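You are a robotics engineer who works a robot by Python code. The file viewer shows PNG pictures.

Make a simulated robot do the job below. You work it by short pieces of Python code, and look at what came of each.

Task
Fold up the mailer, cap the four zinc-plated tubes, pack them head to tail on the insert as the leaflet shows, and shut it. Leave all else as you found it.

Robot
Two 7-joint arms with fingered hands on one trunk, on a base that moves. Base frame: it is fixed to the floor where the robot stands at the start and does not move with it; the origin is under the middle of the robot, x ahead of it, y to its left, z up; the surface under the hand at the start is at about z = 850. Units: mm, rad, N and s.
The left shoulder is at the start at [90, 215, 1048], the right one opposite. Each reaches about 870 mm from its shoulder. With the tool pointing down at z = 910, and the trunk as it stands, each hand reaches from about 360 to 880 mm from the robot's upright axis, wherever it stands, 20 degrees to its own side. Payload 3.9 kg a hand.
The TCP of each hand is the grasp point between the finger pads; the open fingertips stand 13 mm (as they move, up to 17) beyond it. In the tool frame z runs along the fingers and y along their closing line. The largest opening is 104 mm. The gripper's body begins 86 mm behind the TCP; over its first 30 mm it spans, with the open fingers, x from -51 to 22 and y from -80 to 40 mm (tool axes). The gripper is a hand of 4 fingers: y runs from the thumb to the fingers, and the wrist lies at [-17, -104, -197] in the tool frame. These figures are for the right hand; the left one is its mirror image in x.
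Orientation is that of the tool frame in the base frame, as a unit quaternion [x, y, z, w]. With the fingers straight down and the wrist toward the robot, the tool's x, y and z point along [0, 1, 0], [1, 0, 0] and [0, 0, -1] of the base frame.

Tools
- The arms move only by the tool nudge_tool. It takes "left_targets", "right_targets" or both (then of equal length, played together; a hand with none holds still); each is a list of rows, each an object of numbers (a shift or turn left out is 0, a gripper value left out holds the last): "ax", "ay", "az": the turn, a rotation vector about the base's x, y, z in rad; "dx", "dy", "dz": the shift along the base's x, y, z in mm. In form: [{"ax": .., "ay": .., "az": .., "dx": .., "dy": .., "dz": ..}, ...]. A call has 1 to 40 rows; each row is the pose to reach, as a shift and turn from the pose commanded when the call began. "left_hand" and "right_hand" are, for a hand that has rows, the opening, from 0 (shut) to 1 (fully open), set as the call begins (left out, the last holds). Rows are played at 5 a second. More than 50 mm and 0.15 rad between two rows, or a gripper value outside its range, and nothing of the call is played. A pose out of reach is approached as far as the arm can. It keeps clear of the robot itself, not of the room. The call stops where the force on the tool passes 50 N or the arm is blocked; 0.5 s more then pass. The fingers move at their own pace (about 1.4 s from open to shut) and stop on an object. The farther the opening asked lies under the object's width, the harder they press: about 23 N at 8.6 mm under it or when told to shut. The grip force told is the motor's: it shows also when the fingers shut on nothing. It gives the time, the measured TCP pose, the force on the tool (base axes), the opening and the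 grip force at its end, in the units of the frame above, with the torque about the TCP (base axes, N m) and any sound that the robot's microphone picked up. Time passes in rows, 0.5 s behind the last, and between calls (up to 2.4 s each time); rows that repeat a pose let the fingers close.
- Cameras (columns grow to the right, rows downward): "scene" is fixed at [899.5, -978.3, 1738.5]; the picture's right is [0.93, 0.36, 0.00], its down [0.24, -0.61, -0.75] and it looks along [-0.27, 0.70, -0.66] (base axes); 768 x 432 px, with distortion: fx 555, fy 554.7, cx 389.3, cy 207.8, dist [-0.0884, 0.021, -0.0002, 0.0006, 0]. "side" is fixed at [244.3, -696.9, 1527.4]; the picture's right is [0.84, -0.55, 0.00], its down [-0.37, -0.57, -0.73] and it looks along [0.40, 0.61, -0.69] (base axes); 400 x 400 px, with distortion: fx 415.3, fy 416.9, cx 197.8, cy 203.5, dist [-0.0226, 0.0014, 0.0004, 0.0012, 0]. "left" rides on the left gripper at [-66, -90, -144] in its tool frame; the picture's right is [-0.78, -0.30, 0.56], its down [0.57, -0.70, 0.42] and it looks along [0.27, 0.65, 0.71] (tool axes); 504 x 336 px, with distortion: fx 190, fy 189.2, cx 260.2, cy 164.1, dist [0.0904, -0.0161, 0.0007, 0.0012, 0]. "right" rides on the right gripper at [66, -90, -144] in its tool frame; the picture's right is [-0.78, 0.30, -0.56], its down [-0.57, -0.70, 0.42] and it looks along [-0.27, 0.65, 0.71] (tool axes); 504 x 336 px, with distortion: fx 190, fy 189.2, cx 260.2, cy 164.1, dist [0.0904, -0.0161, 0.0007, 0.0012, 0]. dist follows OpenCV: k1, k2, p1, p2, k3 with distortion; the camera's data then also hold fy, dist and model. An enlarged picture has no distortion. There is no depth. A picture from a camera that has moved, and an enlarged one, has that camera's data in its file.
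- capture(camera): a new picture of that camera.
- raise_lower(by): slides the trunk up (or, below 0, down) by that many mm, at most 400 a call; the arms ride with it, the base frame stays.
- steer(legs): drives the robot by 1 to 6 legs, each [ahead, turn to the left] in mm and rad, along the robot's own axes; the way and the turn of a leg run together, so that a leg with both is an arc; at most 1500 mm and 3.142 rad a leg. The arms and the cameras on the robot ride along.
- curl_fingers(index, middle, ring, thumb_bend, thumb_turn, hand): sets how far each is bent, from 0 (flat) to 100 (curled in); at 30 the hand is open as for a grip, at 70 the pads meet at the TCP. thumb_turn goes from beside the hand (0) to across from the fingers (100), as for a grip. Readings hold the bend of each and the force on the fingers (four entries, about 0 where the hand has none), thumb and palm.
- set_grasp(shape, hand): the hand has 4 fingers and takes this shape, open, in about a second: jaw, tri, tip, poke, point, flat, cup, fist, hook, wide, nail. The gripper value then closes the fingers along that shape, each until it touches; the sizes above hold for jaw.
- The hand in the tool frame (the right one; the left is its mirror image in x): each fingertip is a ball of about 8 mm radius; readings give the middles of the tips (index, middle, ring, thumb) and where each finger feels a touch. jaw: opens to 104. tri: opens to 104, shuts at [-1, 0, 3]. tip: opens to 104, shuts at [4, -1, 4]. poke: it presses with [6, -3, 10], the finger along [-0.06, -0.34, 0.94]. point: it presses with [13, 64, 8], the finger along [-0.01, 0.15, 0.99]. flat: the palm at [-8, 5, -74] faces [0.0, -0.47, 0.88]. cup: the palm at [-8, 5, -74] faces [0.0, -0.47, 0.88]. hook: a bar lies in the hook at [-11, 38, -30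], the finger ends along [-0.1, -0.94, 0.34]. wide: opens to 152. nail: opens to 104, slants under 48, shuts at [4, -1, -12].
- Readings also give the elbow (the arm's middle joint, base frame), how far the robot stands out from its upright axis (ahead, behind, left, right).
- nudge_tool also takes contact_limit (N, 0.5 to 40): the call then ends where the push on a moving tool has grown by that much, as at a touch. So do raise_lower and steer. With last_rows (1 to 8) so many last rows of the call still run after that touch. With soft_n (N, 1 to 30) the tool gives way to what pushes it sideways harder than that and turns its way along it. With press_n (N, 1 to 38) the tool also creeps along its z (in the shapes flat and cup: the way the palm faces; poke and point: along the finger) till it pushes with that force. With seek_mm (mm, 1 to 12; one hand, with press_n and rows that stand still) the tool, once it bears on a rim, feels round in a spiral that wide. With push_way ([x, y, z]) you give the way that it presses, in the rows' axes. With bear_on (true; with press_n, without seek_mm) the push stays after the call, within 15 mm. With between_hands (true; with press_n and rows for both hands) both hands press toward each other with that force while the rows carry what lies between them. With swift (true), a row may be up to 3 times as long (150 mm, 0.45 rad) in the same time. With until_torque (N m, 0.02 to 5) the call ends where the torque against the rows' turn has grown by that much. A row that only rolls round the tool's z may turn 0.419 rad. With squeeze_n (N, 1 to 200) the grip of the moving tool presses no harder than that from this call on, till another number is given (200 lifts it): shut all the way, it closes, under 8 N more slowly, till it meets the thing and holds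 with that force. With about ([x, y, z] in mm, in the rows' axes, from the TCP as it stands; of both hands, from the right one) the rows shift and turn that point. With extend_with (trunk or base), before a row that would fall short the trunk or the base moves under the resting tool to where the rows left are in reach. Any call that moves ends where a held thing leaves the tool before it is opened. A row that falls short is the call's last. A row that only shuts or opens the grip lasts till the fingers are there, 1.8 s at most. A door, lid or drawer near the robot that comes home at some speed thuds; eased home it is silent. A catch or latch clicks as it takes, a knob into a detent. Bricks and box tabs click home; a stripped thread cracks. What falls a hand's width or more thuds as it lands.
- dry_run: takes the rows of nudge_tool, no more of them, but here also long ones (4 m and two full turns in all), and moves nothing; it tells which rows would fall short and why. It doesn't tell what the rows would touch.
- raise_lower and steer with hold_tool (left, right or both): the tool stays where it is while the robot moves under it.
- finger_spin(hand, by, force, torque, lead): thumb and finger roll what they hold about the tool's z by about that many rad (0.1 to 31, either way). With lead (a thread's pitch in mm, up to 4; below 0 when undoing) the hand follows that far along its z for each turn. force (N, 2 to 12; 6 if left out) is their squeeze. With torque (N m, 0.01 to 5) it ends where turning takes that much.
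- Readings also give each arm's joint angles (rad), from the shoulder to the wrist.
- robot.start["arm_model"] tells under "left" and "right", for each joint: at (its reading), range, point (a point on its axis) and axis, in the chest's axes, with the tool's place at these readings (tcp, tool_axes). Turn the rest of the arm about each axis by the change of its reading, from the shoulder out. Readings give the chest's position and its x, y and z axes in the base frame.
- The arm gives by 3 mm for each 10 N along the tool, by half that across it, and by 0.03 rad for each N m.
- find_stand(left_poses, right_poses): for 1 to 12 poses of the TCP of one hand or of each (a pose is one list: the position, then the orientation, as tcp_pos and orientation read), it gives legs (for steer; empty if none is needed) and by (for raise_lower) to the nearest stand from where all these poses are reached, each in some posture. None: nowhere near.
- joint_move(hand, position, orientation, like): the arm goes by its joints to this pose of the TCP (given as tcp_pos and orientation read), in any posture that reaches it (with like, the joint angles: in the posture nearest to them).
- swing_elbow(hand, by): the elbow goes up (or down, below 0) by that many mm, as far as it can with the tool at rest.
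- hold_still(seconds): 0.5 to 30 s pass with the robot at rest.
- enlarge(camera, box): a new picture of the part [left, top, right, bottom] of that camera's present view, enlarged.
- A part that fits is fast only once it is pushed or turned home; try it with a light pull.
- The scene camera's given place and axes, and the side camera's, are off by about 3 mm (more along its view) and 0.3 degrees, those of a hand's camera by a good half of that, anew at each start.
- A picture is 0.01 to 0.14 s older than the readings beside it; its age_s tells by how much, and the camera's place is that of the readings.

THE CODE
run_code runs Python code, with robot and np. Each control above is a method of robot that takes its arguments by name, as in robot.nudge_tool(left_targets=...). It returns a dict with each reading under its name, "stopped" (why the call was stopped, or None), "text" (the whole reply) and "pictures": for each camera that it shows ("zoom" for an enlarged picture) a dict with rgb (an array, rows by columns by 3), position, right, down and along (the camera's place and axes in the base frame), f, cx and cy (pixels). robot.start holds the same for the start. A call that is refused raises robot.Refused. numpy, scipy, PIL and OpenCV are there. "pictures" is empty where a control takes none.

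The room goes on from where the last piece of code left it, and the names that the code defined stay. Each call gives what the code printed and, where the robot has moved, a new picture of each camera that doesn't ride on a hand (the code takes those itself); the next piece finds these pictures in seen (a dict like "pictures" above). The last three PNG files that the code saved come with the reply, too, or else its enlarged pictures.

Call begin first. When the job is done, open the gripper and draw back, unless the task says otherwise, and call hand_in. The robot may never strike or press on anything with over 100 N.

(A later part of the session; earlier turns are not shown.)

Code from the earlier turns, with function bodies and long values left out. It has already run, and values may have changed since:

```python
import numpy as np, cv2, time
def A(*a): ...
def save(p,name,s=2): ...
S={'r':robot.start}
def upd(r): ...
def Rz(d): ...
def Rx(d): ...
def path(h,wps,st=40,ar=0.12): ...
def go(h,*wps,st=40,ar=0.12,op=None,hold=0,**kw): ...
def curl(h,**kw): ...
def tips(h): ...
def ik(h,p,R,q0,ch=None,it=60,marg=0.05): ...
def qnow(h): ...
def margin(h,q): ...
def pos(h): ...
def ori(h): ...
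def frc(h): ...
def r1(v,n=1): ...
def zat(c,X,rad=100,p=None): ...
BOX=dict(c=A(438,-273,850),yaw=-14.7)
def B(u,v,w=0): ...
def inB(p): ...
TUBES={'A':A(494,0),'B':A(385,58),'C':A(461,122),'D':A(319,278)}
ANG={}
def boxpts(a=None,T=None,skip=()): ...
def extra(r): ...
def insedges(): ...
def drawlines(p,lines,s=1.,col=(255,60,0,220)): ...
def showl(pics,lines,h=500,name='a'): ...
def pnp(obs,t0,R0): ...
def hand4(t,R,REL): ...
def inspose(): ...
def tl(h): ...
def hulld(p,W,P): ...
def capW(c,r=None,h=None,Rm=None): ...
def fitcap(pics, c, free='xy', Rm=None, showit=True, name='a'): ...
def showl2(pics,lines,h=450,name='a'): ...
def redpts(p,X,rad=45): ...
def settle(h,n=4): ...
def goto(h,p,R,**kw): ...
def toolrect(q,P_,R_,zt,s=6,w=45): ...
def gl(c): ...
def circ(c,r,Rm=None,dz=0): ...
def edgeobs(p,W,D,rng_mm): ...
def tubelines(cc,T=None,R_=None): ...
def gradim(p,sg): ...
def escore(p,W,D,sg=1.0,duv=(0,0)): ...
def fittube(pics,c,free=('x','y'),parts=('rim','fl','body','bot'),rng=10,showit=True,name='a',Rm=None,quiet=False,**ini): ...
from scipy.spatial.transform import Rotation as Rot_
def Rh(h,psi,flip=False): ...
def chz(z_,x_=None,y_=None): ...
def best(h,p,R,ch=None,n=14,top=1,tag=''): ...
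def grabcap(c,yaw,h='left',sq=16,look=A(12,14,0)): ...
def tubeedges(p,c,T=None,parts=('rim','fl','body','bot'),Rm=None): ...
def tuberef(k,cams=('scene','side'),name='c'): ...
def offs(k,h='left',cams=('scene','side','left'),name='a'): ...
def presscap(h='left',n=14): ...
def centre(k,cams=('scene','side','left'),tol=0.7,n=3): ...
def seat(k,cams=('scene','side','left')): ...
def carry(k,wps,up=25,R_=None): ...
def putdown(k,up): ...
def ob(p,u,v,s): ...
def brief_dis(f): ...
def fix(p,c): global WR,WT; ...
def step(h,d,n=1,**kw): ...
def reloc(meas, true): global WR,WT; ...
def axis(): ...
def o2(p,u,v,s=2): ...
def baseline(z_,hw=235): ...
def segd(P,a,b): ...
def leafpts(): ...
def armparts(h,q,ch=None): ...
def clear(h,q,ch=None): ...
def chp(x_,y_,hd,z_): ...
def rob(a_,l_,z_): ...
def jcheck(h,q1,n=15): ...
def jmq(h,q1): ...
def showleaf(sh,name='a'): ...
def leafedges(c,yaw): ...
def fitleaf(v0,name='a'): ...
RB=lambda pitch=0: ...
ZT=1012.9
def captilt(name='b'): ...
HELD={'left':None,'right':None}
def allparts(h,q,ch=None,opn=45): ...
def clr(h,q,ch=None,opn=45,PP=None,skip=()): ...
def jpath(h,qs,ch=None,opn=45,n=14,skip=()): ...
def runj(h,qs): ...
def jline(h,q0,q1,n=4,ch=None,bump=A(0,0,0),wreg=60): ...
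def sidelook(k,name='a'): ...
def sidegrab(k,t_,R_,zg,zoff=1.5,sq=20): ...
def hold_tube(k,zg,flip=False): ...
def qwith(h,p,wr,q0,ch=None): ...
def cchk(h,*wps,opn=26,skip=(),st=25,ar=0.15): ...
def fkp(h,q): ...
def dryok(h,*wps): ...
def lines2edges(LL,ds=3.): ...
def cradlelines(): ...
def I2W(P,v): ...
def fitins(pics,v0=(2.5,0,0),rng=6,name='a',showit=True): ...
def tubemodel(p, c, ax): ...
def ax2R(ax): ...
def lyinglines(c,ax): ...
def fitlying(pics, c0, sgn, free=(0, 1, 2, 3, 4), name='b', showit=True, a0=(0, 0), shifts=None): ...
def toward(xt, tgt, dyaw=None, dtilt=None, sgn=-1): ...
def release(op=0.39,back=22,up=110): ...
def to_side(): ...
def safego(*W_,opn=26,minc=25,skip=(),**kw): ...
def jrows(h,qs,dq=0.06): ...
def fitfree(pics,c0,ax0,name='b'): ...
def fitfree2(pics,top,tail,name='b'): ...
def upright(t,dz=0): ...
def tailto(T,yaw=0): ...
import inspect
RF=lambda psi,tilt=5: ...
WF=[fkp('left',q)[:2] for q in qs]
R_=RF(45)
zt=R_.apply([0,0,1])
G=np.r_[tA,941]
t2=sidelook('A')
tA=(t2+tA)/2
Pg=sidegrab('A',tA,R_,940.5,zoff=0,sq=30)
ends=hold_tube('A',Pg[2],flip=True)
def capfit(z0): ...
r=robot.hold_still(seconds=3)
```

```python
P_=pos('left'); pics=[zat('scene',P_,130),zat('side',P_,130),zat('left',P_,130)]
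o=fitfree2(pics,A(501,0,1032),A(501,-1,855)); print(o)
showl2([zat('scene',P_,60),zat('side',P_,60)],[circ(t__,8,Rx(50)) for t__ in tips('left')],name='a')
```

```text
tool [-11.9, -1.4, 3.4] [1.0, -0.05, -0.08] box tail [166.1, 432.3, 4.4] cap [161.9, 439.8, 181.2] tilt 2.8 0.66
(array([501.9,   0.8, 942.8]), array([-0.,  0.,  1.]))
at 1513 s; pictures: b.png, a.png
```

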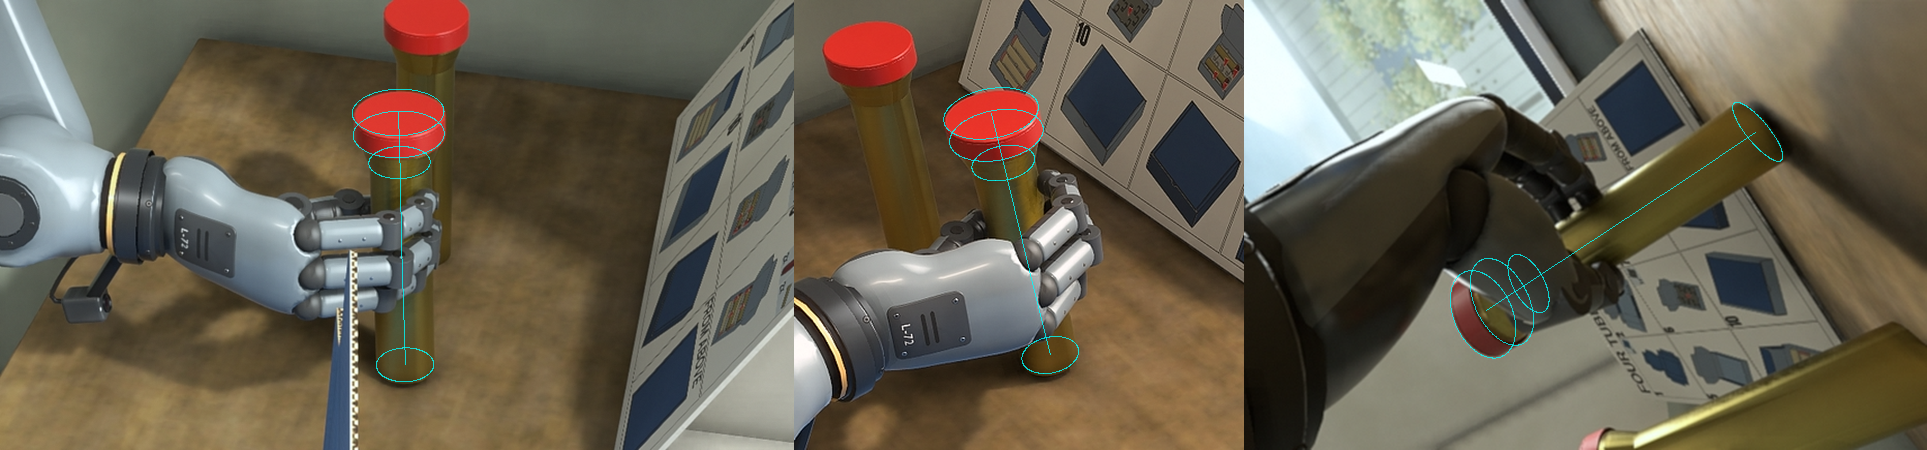

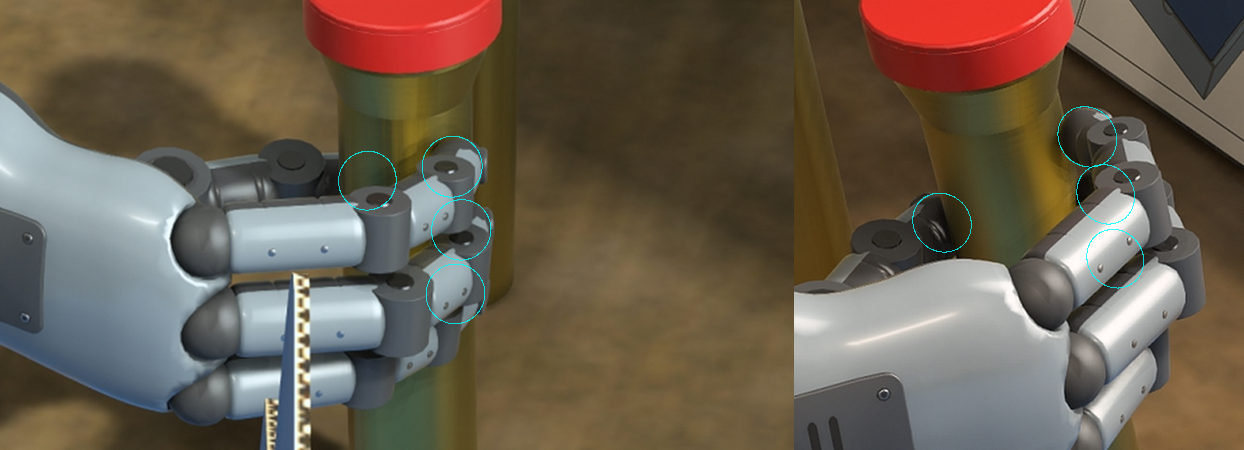

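```python
r=step('left',[0,0,-9],9,contact_limit=3); print(r['stopped'],r1(frc('left')),r1(pos('left')))
go('left',None,hold=4,op=0.44,quiet=True); print(S['r']['left_opening'],r1(frc('left')),extra(S['r']))
HELD['left']=None; TUBES['A']=A(502.7,0.5)
c_=capfit(ZT); 
pa=[zat('scene',np.r_[TUBES['A'],ZT],70),zat('side',np.r_[TUBES['A'],ZT],70)]
c_=fitcap(pa,np.r_[TUBES['A'],ZT],showit=False); TUBES['A']=c_[:2].copy()
t2=sidelook('A'); print(t2, r1(pos('left')))
```

```text
stopped in row 7 (left hand): the force on the tool changed by as much as was asked; the commanded pose now lies on the row's line, as far along as the tool got [1.1, 0.1, -1.9] [502.0, -2.1, 952.4]
45.7 [0.0, 1.0, 0.5] {'stops so far': 1}
cap [506.2, -1.5, 1011.6, 26.0, 14.3, 0.0, 0.0] inl 0.96
cap [505.9, -3.3, 1012.9, 26.0, 14.3, 0.0, 0.0] inl 0.52
tube {'x': 508.8, 'y': -1.5} score 0.71
[508.8  -1.5] [501.9, -2.0, 952.2]
at 1517 s; pictures: scene, side, a.png
```

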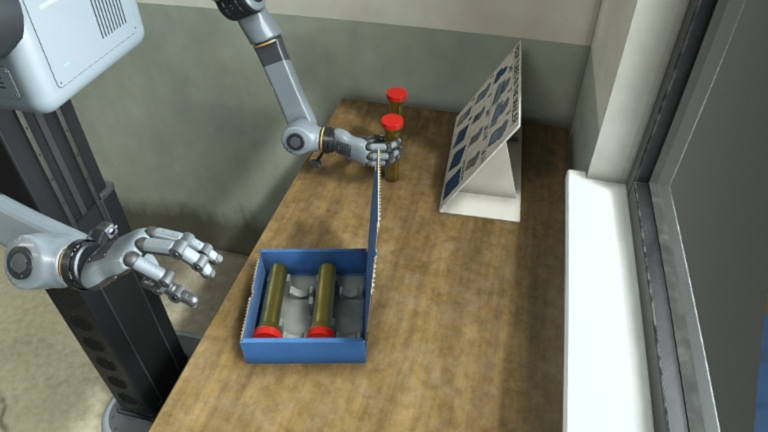

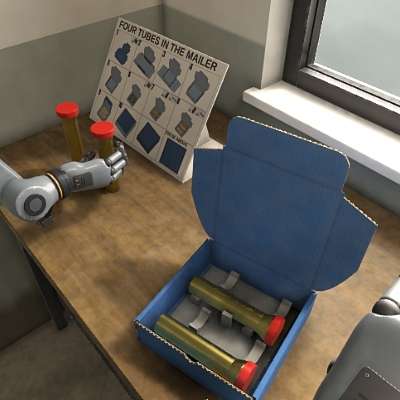

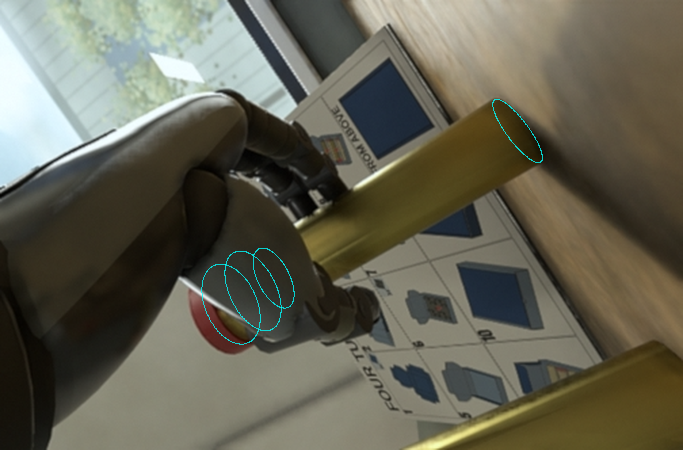

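```python
go('left',None,hold=3,op=0.55,quiet=True)
tA=A(505.6,-3.8); G=np.r_[tA,940.0]
go('left',(G,R_),st=5,quiet=True); settle('left'); e=pos('left')-G; print('err',r1(e))
go('left',None,hold=3,op=0.44,quiet=True)
go('left',None,hold=10,op=0.0,squeeze_n=30,quiet=True)
print('grip',S['r']['left_opening'],S['r']['left_finger forces'],S['r']['left_touch'],r1(tl('left')),r1(frc('left')))
Pg=pos('left').copy(); print(r1(Pg))
pics=[zat('scene',Pg,130),zat('side',Pg,130),zat('left',Pg,130)]; o=fitfree2(pics,np.r_[tA,1027],np.r_[tA,850])
for i in range(3):
    step('left',[0,0,4],4); print(r1(pos('left')),r1(frc('left')),S['r']['left_finger forces'],r1(tl('left')[:,1]))
    P_=pos('left'); pics=[zat('scene',P_,130),zat('side',P_,130),zat('left',P_,130)]; o=fitfree2(pics,o[0]+88.5*o[1]+A(0,0,2),o[0]-88.5*o[1]+A(0,0,2))
```

```text
err [1.0, -0.5, 0.7]
grip 26.3 [12.7, 6.2, 3.7, 0.1, 22.7, 0.1] [[-9.1, 16.5, 4.3], [10.3, 15.6, 3.2], [31.1, 15.8, 1.0], [0.0, -18.5, 2.0]] [[-9.4, 22.8, 3.4], [11.3, 21.9, 4.0], [31.0, 22.3, 0.3], [-0.3, -23.6, 2.8]] [-0.1, -0.3, -0.2]
[506.7, -4.1, 940.7]
code204:37: RuntimeWarning: invalid value encountered in divide
  x_=np.cross([0,0,1.],ax); x_/=np.linalg.norm(x_); return Rot_.from_matrix(np.c_[x_,np.cross(ax,x_),ax])
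numpy/linalg/_linalg.py:2431: RuntimeWarning: invalid value encountered in det
  r = _umath_linalg.det(a, signature=signature)
Traceback (most recent call last):
  File "code216", line 8, in <genexpr>
    g=np.arange(-15,15.1,3); v=np.array(min((f(A(0,0,0,i,j),3),(0,0,0,i,j)) for i in g for j in g)[1],float)
                                             ~^^^^^^^^^^^^^^^^
  File "code216", line 7, in <lambda>
    f=lambda v,sg:-np.mean([escore(p,*model(p,*un(v)),sg) for p in pics])
                                      ~~~~~^^^^^^^^^^
  File "code216", line 6, in model
    P,D=tubemodel(p,c,ax); R_=ax2R(ax); Q=circ(c,25.7,R_,88.2)[:-1:2]; return np.vstack([P,Q]),np.vstack([D,np.cross(ax,(Q-c-88.2*ax)/25.7)])
                              ~~~~^^^^
  File "code204", line 37, in ax2R
    x_=np.cross([0,0,1.],ax); x_/=np.linalg.norm(x_); return Rot_.from_matrix(np.c_[x_,np.cross(ax,x_),ax])
                                                             ~~~~~~~~~~~~~~~~^^^^^^^^^^^^^^^^^^^^^^^^^^^^^^
numpy.linalg.LinAlgError: SVD did not converge
at 1524 s; pictures: scene, side, 2083_zoom.png, 2085_zoom.png, 2087_zoom.png
```

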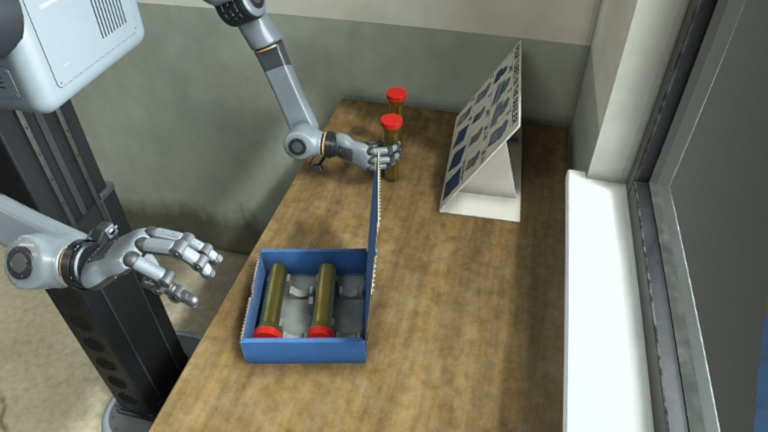

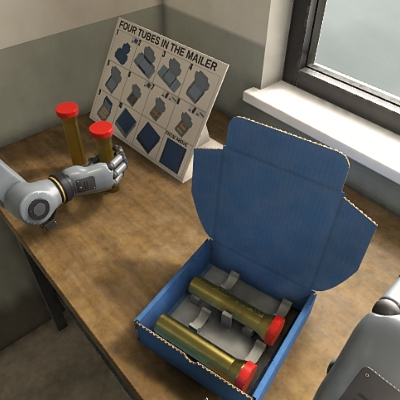

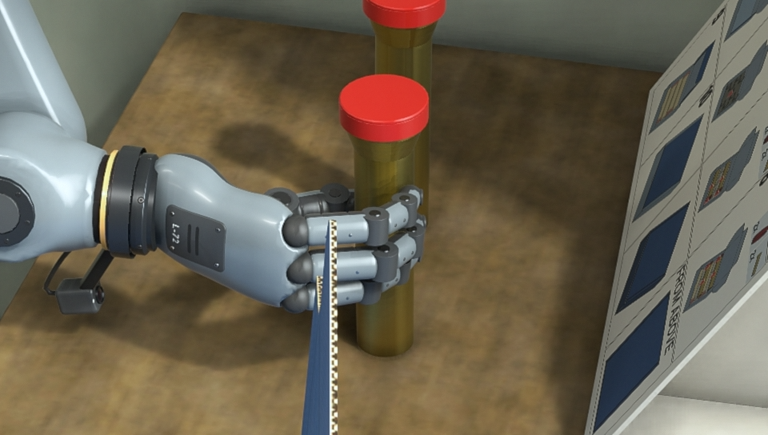

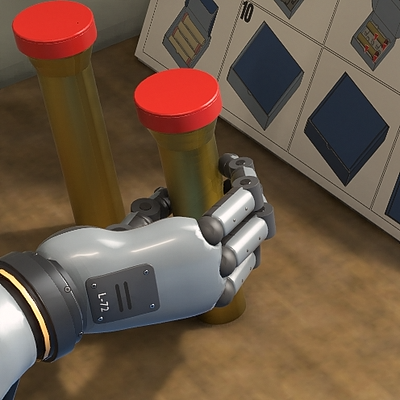

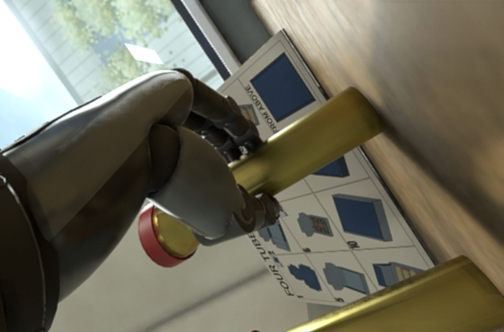

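```python
o=fitfree2(pics,np.r_[tA+0.1,1027],np.r_[tA,850])
for i in range(3):
    step('left',[0,0,4],4); print(r1(pos('left')),r1(frc('left')),S['r']['left_finger forces'],r1(tl('left')[:,1]))
    P_=pos('left'); pics=[zat('scene',P_,130),zat('side',P_,130),zat('left',P_,130)]; o=fitfree2(pics,o[0]+88.5*o[1]+A(0,0,2),o[0]-88.5*o[1]+A(0,0,2))
```

```text
tool [-1.5, -2.4, -0.2] [1.0, -0.02, -0.08] box tail [166.7, 430.2, 0.7] cap [165.2, 433.6, 177.7] tilt 1.2 0.66
[504.5, -3.8, 942.1] [-0.3, -0.4, -3.7] [13.4, 6.1, 3.2, 0.0, 22.8, 0.0] [22.8, 21.9, 21.2, -23.6]
tool [-1.0, -1.8, 1.4] [1.0, -0.04, -0.08] box tail [167.0, 430.1, 2.6] cap [164.0, 436.1, 179.5] tilt 2.2 0.66
[504.5, -4.5, 946.9] [-0.4, 0.3, -3.1] [13.3, 6.2, 3.2, 0.1, 22.9, 0.0] [22.8, 21.9, 21.2, -23.6]
tool [-1.8, -2.3, 2.7] [1.0, -0.04, -0.08] box tail [167.5, 430.3, 6.4] cap [164.8, 436.8, 183.3] tilt 2.3 0.66
[506.2, -4.2, 951.1] [0.6, 0.3, -3.6] [12.8, 6.0, 3.8, 0.0, 22.9, 0.0] [22.8, 20.3, 21.2, -23.6]
tool [-1.5, -2.7, 0.9] [0.99, -0.05, -0.1] box tail [168.9, 429.9, 11.1] cap [163.6, 435.7, 188.0] tilt 2.6 0.65
at 1528 s; pictures: scene, side, b.png
```

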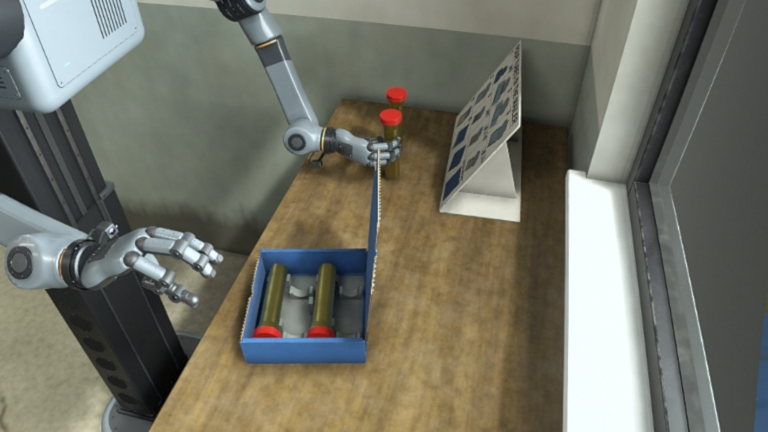

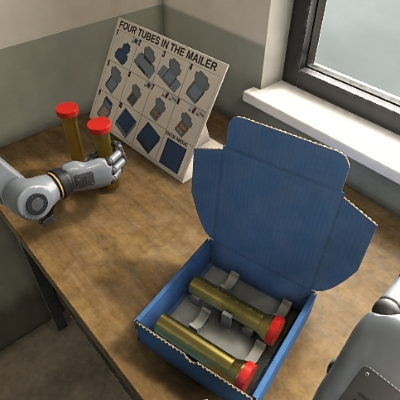

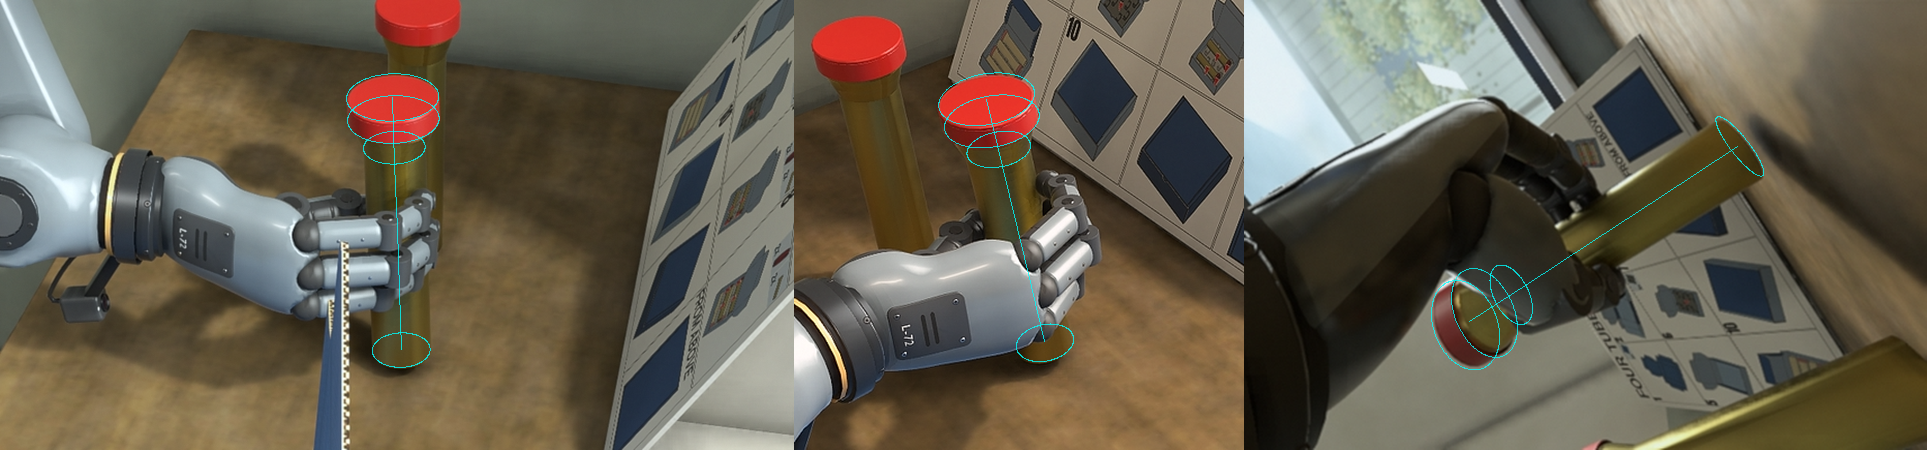

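```python
ends=hold_tube('A',940.0,flip=True); print(HELD)
Pup=(pos('left')+A(-10,-10,40),R_)
WP=[Pup]+WF[::-1][:-1]+[(B(-30,0,185),RB(0))]
a_,w_=cchk('left',*WP,opn=28); print(dryok('left',*WP))
a_,w_=cchk('left',(pos('left')+A(0,0,45),R_),opn=28)
q=qnow('left')
for p,R in path('left',WP,40,0.2):
    q,ok=ik('left',p,R,q); print(r1(p),clr('left',q,None,28,boxpts(),()),round(margin('left',q).min(),2))
```

```text
{'left': (array([67.,  0.,  2.]), array([-70.,   0.,   2.])), 'right': None}
cchk ok (25, 'tube-table') jm 0.38 q [0.2, 0.1, -1.1, 1.6, -0.4, -1.5, 1.4]
every row is in reach
True
cchk ok (28, 'tube-table') jm 0.88 q [0.4, 1.0, -1.5, 1.3, -1.2, -1.1, 1.3]
[501.2, -9.2, 971.1] (25, 'tube-table') 0.86
[496.2, -14.2, 991.1] (45, 'tube-table') 0.85
[476.1, -31.6, 1000.5] (55, 'tube-table') 0.81
[456.0, -49.0, 1009.9] (64, 'tube-table') 0.76
[435.9, -66.4, 1019.3] (73, 'tube-table') 0.71
[427.2, -99.4, 1034.6] (90, 'tube-table') 0.66
[418.5, -132.3, 1049.8] (109, 'tube-table') 0.61
[409.8, -165.2, 1065.1] (116, 'tube-DL') 0.55
[408.2, -200.1, 1071.7] (99, 'tube-DL') 0.51
[406.6, -235.1, 1078.4] (97, 'tube-DL') 0.47
[405.0, -270.0, 1085.0] (95, 'f0-DL') 0.43
[405.0, -306.7, 1081.7] (100, 'f1-DL') 0.4
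[405.0, -343.3, 1078.3] (106, 'f2-DL') 0.38
[405.0, -380.0, 1075.0] (114, 'f2-DL') 0.38
[410.5, -409.9, 1061.7] (113, 'palm-lid') 0.4
[416.1, -439.7, 1048.3] (105, 'tube-IL') 0.42
[421.6, -469.6, 1035.0] (92, 'tube-IR') 0.46
at 1528 s; pictures: scene, side
```

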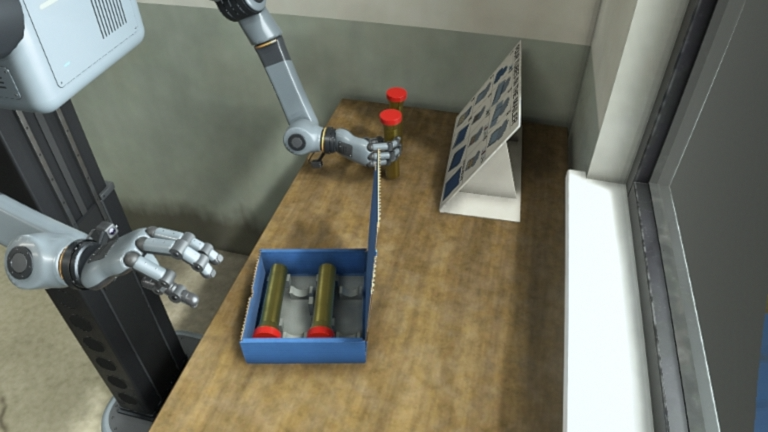

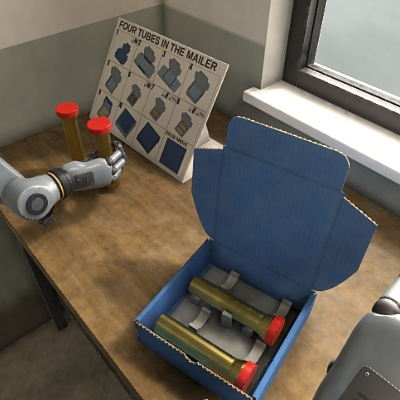

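```python
r=go('left',Pup,st=8,quiet=True)
r=go('left',*WP[1:],st=18,ar=0.07,quiet=True); print(r['stopped'],r1(qnow('left'),2),S['r']['left_finger forces'],r1(frc('left'))); settle('left')
pics=[zat('scene',B(-30,0,130),180),zat('side',B(-30,0,130),180),zat('left',B(-30,0,170),150)]
xt=fitlying(pics,inB(pos('left'))+A(-2,-2,-1),+1,a0=(2,4))
print(r1(inB(pos('left'))), S['r']['left_elbow'])
```

```text
None [0.19, 0.05, -1.08, 1.64, -0.44, -1.54, 1.36] [12.8, 6.9, 2.4, 0.0, 22.3, 0.0] [0.1, 0.6, -3.4]
tube (u,v,w,yaw,tilt) [-35.1, -1.2, 184.7, 0.3, 5.5] 0.59
[-32.0, -0.1, 185.4] [148.3, -185.9, 1190.5]
at 1538 s; pictures: scene, side, b.png
```

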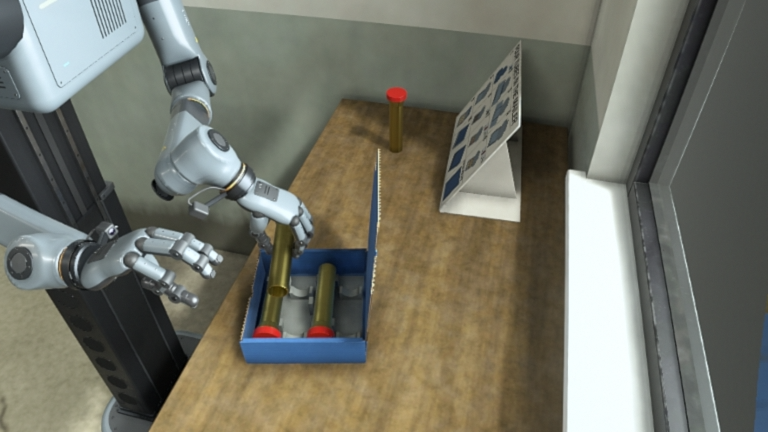

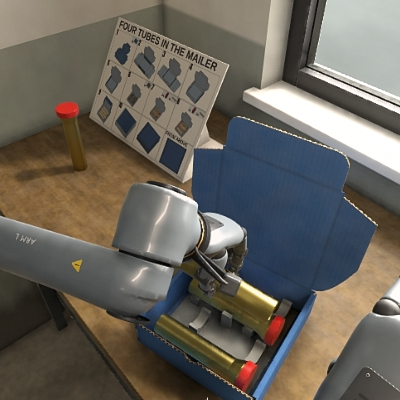

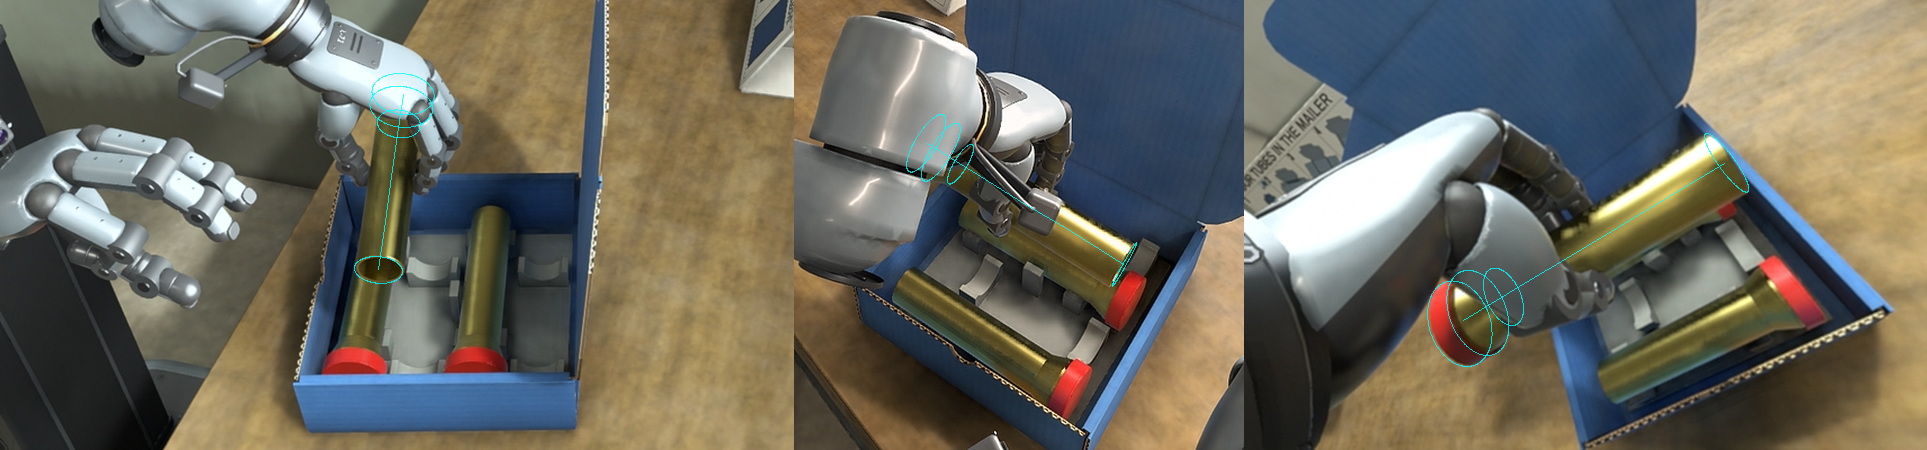

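```python
def toward2(xt,tgt,pitch,sgn=+1):
    p,R=toward(xt,tgt,sgn=sgn); D=Rot_.from_rotvec(Rz(BOX['yaw']).apply([0,1,0])*np.radians(-pitch))
    return B(*tgt)+D.apply(p-B(*tgt)),D*R
H0=HELD['left']; HELD['left']=None
for pitch in (5,10,15,20,25):
    for w in (70,55,45):
        p,R=toward2(xt,(76.5,0,w),pitch); q,ok=ik('left',p,R,qnow('left'))
        print(pitch,w,ok,clr('left',q,None,28,boxpts(),()),round(margin('left',q).min(),2),[r1(inB(p+R.apply(t))[[0,2]]) for t in tl('left')[[0,3]]],'cam',r1(inB(p+R.apply([-66,-90,-144]))))
HELD['left']=H0
print(ANG)
P_=pos('left'); save(zat('scene',P_+A(0,0,35),75)['rgb'],'a') if 0 else None
L=[np.array([P_+ori('left').apply([-12,y,-90]),P_+ori('left').apply([-12,y,10])]) for y in (-60,-40,-20,0,20,40,60)]+[np.array([P_+ori('left').apply([-12,-70,z]),P_+ori('left').apply([-12,70,z])]) for z in (-80,-60,-40,-20,0)]
showl2([zat('scene',P_+A(0,0,35),75)],L,h=700,name='a')
```

```text
5 70 True (-13, 'palm-lid') 0.46 [[100.0, 70.6], [54.5, 65.7]] cam [-23.2, -50.6, 212.1]
5 55 True (-13, 'palm-lid') 0.44 [[100.0, 55.6], [54.5, 50.7]] cam [-23.2, -50.6, 197.1]
5 45 True (-10, 'palm-lid') 0.43 [[100.0, 45.6], [54.5, 40.7]] cam [-23.2, -50.6, 187.1]
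10 70 True (-6, 'palm-lid') 0.47 [[99.9, 72.6], [55.0, 63.8]] cam [-35.2, -50.6, 202.9]
10 55 True (-7, 'palm-lid') 0.45 [[99.9, 57.6], [55.0, 48.8]] cam [-35.2, -50.6, 187.9]
10 45 True (-7, 'f2-lid') 0.43 [[99.9, 47.6], [55.0, 38.8]] cam [-35.2, -50.6, 177.9]
15 70 True (-4, 'f2-B') 0.47 [[99.6, 74.6], [55.6, 61.9]] cam [-46.4, -50.6, 192.6]
15 55 True (-5, 'f2-B') 0.45 [[99.6, 59.6], [55.6, 46.9]] cam [-46.4, -50.6, 177.6]
15 45 True (-6, 'f2-B') 0.43 [[99.6, 49.6], [55.6, 36.9]] cam [-46.4, -50.6, 167.6]
20 70 True (-2, 'f2-B') 0.47 [[99.1, 76.6], [56.4, 60.1]] cam [-56.6, -50.6, 181.5]
20 55 True (-5, 'f2-B') 0.45 [[99.1, 61.6], [56.4, 45.1]] cam [-56.6, -50.6, 166.5]
20 45 True (-5, 'f2-B') 0.43 [[99.1, 51.6], [56.4, 35.1]] cam [-56.6, -50.6, 156.5]
25 70 True (0, 'f2-B') 0.46 [[98.4, 78.6], [57.3, 58.4]] cam [-65.8, -50.6, 169.4]
25 55 True (-4, 'f2-B') 0.43 [[98.4, 63.6], [57.3, 43.4]] cam [-65.8, -50.6, 154.4]
25 45 True (-3, 'f2-B') 0.41 [[98.4, 53.6], [57.3, 33.4]] cam [-65.8, -50.6, 144.4]
{'F': 89.37001089731663, 'B': 86.09738314140436, 'lid': -2.2959588994634075, 'DR': 6.097301365287713, 'BR': 90, 'FR': 90, 'SR': 90, 'IR': 180, 'FL': 90, 'BL': 90, 'SL': 90, 'IL': 180, 'T': 3.766990704473809}
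at 1538 s; pictures: a.png
```

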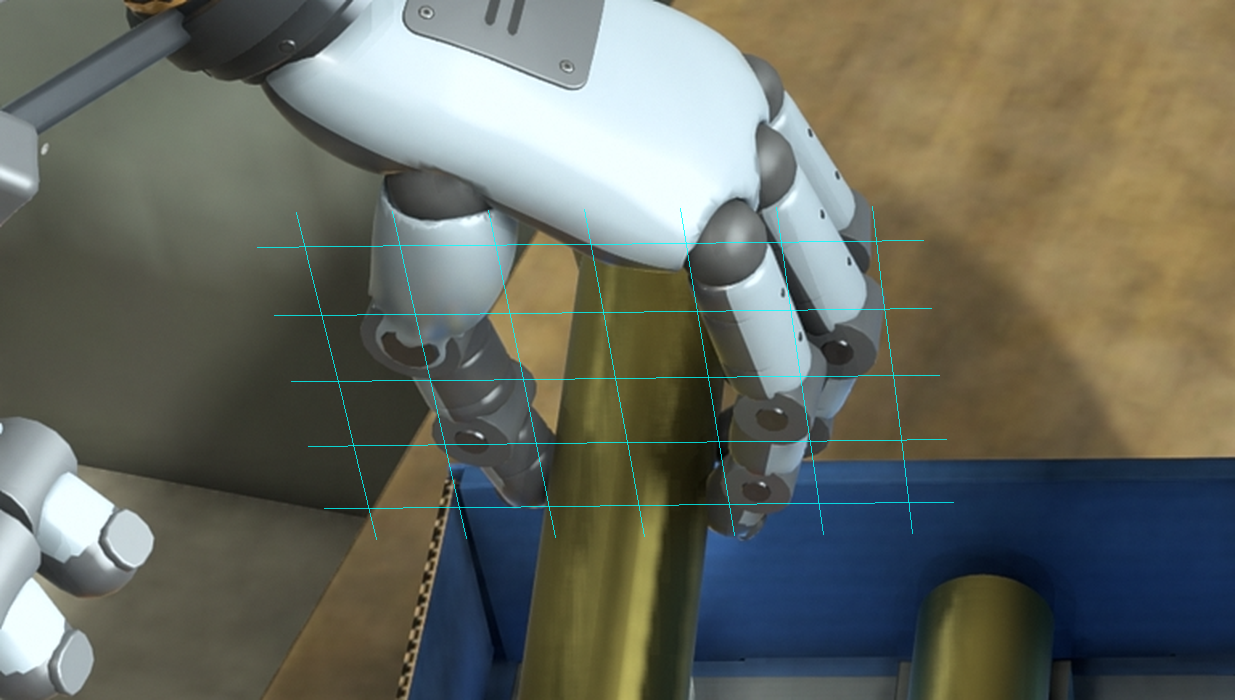

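```python
def grid(x): return [np.array([P_+ori('left').apply([x,y,-90]),P_+ori('left').apply([x,y,10])]) for y in (30,40,50)]+[np.array([P_+ori('left').apply([x,25,z]),P_+ori('left').apply([x,60,z])]) for z in (-60,-40,-20,0)]
p1=zat('scene',P_+ori('left').apply([10,35,-35]),45)
showl2([p1],grid(10),h=450,name='a'); showl2([p1],grid(33),h=450,name='b')
```

```text
at 1538 s; pictures: a.png, b.png
```

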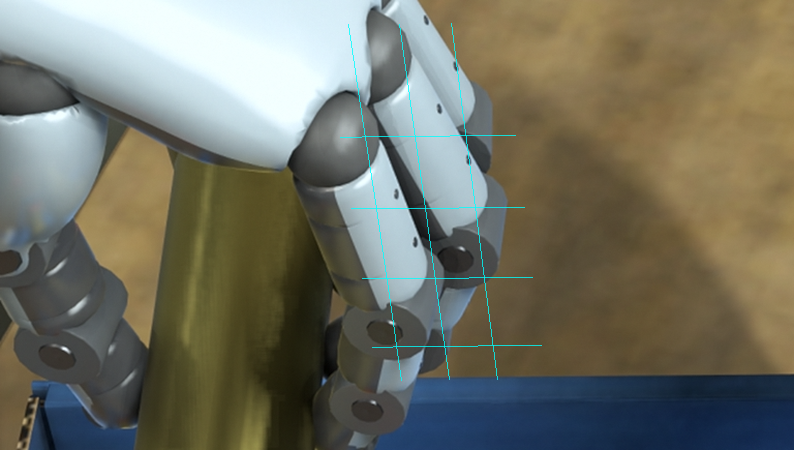

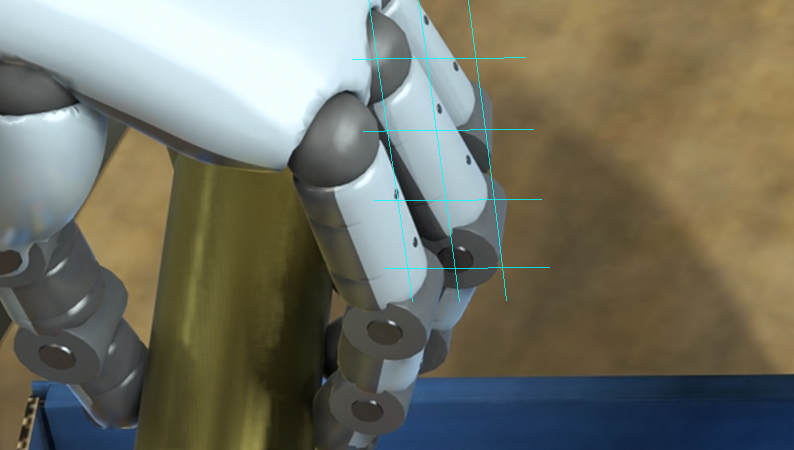

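```python
Pa=toward2(xt,(10,0,135),18); Pb=toward2(xt,(60,0,100),18)
cchk('left',Pa,Pb,opn=28); print(dryok('left',Pa,Pb))
r=go('left',Pa,st=15,ar=0.06,quiet=True); r=go('left',Pb,st=6,contact_limit=3,quiet=True); print(r['stopped']); settle('left')
pics=[zat('scene',B(50,0,80),150),zat('side',B(50,0,80),150),zat('left',B(60,0,90),140)]
xt=fitlying(pics,A(60,0,100),+1)
print(r1(inB(pos('left'))),r1(qnow('left'),2))
```

```text
cchk ok (16, 'f2-lid') jm 0.5 q [0.3, 0.1, -1.1, 1.2, -0.7, -1.1, 1.8]
every row is in reach
True
None
tube (u,v,w,yaw,tilt) [60.6, 1.3, 100.4, 0.7, -1.2] 0.57
[63.1, 1.8, 102.7] [0.32, 0.12, -1.14, 1.2, -0.69, -1.11, 1.79]
at 1544 s; pictures: scene, side, b.png
```

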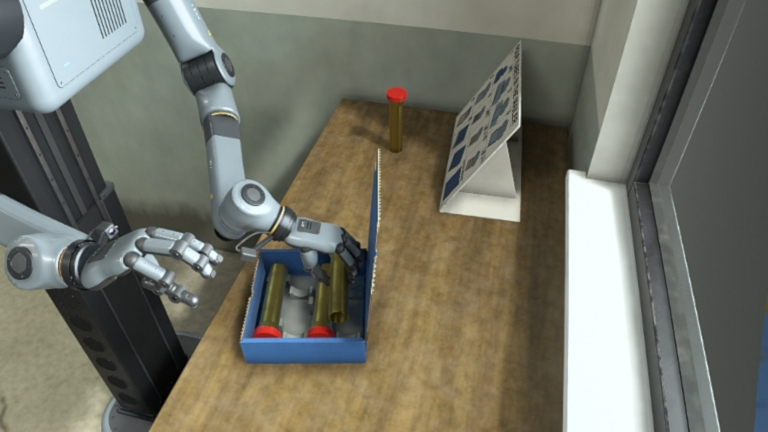

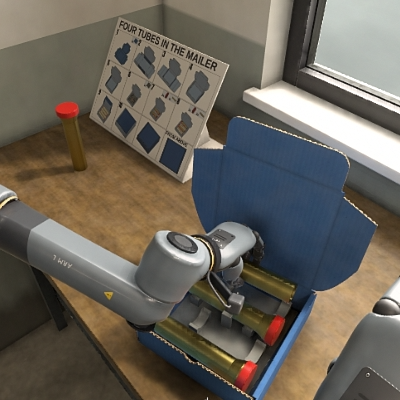

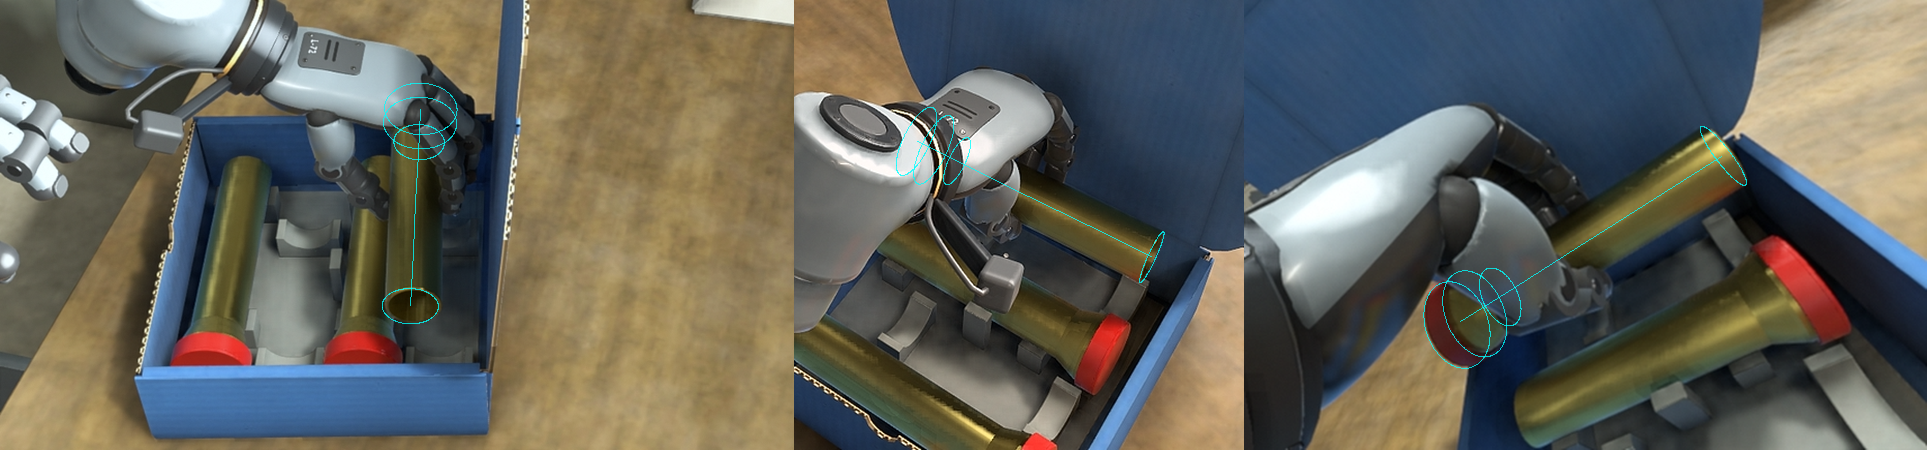

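```python
Pa=toward(xt,(66,0,75),sgn=1,dtilt=-0.8,dyaw=0.9); Pb=toward(xt,(72,0,64),sgn=1,dtilt=-0.8,dyaw=0.9)
r=go('left',Pa,st=5,contact_limit=3,quiet=True); print(r['stopped'])
r=go('left',Pb,st=2,contact_limit=2,quiet=True); print(r['stopped'],r1(frc('left')),S['r']['left_finger forces']); settle('left')
pics=[zat('scene',B(65,0,60),130),zat('side',B(65,0,60),130),zat('left',B(70,0,60),120)]
xt=fitlying(pics,inB(pos('left'))-A(2.5,0.5,2.3),+1)
print(r1(inB(pos('left'))),[r1(inB(t)) for t in tips('left')])
```

```text
None
None [-1.8, 0.7, -1.9] [12.3, 7.1, 3.5, 0.0, 22.2, 0.1]
tube (u,v,w,yaw,tilt) [69.8, 0.9, 65.5, 0.1, 1.6] 0.56
[72.7, 1.2, 67.3] [[92.6, -8.1, 71.3], [93.7, 11.4, 68.8], [93.8, 32.3, 71.1], [49.2, 1.2, 57.2]]
at 1548 s; pictures: scene, side, b.png
```

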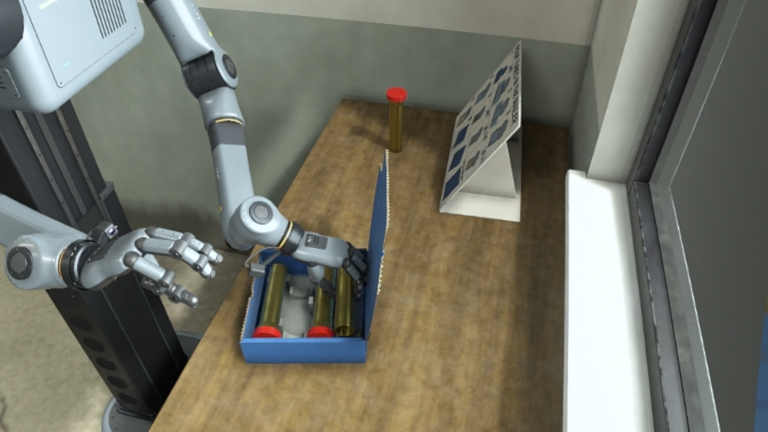

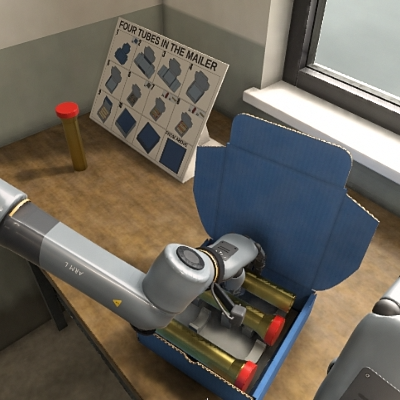

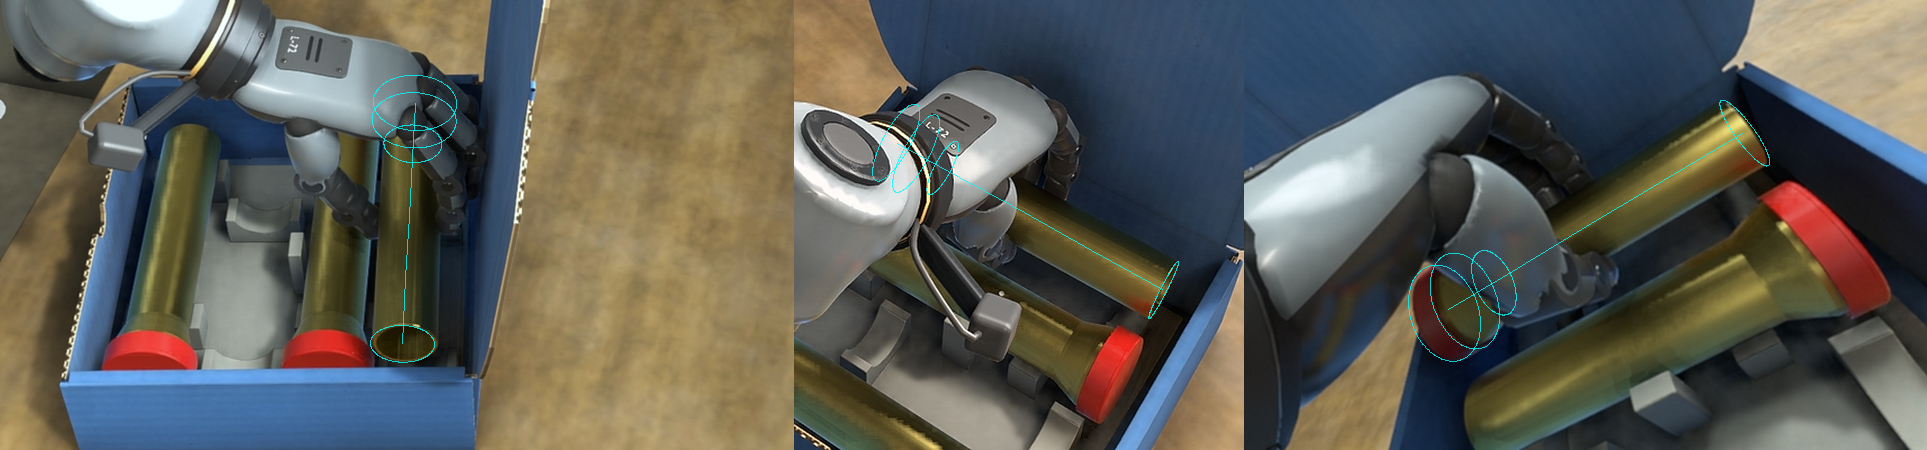

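```python
Pb=toward(xt,(70.3,0.3,57.5),sgn=1,dtilt=1.0,dyaw=0)
r=go('left',Pb,st=1.5,contact_limit=2.5,quiet=True); print(r['stopped'],r1(frc('left')),S['r']['left_finger forces']); settle('left')
pics=[zat('scene',B(65,0,55),120),zat('side',B(65,0,55),120),zat('left',B(70,0,55),110)]
xt=fitlying(pics,inB(pos('left'))-A(2.8,0.3,2.0),+1)
print(r1(inB(pos('left'))),[r1(inB(t)) for t in tips('left')],r1(frc('left')),S['r']['left_touch'])
```

```text
None [-0.2, -0.5, -1.6] [12.7, 7.3, 3.3, 0.0, 23.0, 0.0]
tube (u,v,w,yaw,tilt) [69.0, 1.7, 57.6, 0.9, 1.0] 0.56
[71.4, 0.9, 59.4] [[91.3, -8.3, 63.5], [92.4, 11.1, 60.7], [92.6, 32.0, 62.7], [47.9, 0.8, 49.3]] [-1.3, 0.2, -1.8] [[-9.4, 17.7, 4.2], [10.8, 15.9, 1.8], [30.6, 15.9, -1.0], [0.3, -19.1, 2.7]]
at 1550 s; pictures: scene, side, b.png
```

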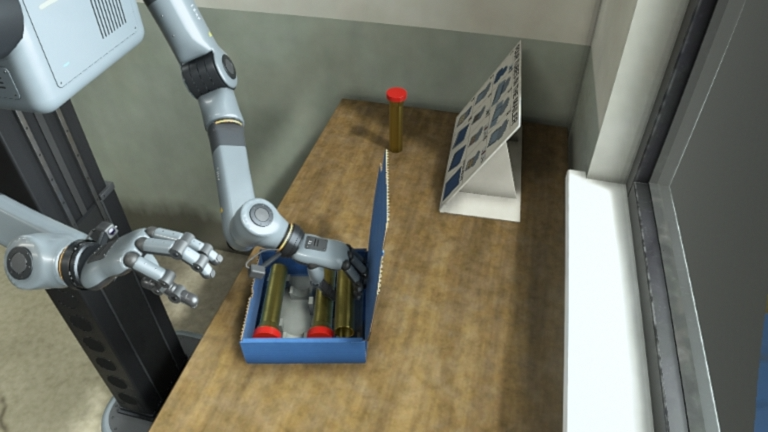

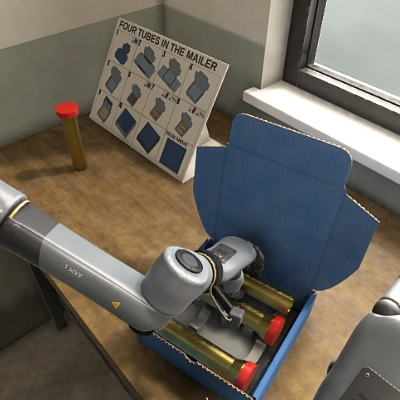

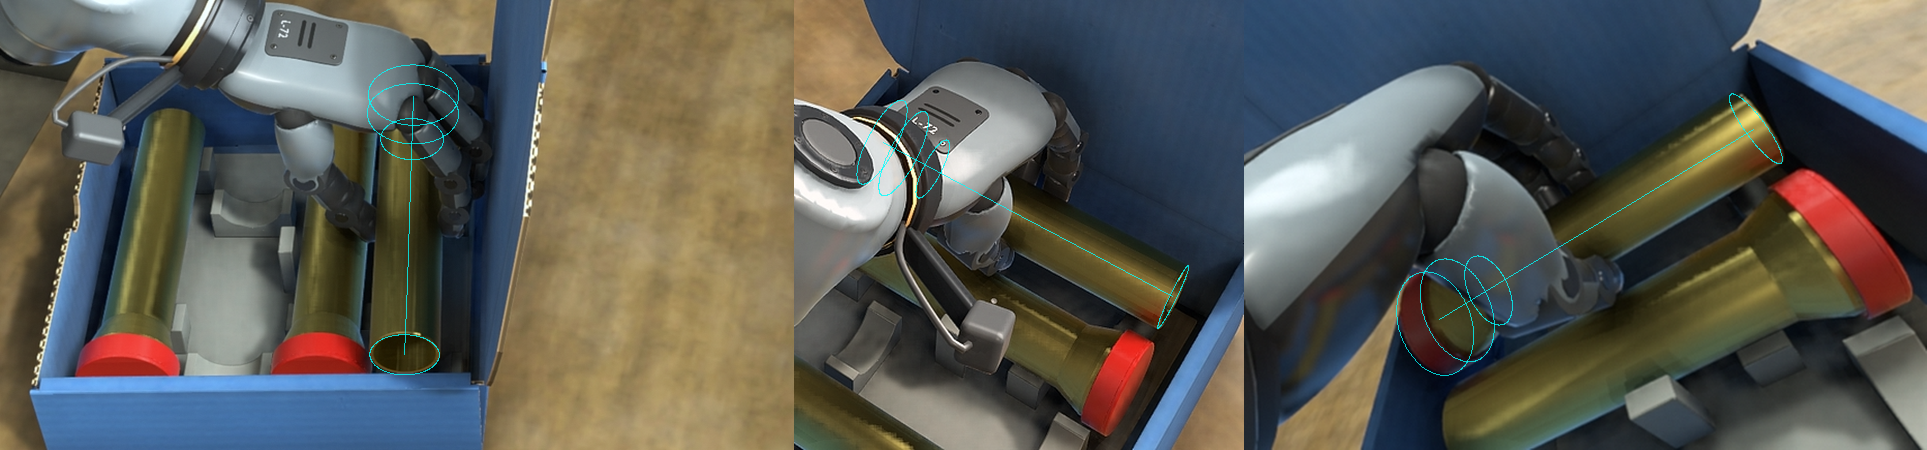

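```python
print({k:v for k,v in S['r'].items() if 'bend' in k or 'curl' in k or 'finger' in k})
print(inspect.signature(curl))
```

```text
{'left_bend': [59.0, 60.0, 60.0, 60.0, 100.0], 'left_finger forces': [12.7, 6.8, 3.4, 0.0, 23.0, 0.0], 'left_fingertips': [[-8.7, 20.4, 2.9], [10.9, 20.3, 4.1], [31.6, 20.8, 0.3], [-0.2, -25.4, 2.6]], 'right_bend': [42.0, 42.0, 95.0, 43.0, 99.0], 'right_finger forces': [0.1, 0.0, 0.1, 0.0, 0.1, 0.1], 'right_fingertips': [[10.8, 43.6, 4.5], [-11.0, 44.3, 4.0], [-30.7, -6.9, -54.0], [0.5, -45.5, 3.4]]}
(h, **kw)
at 1550 s; pictures: none, as the robot has not moved
```

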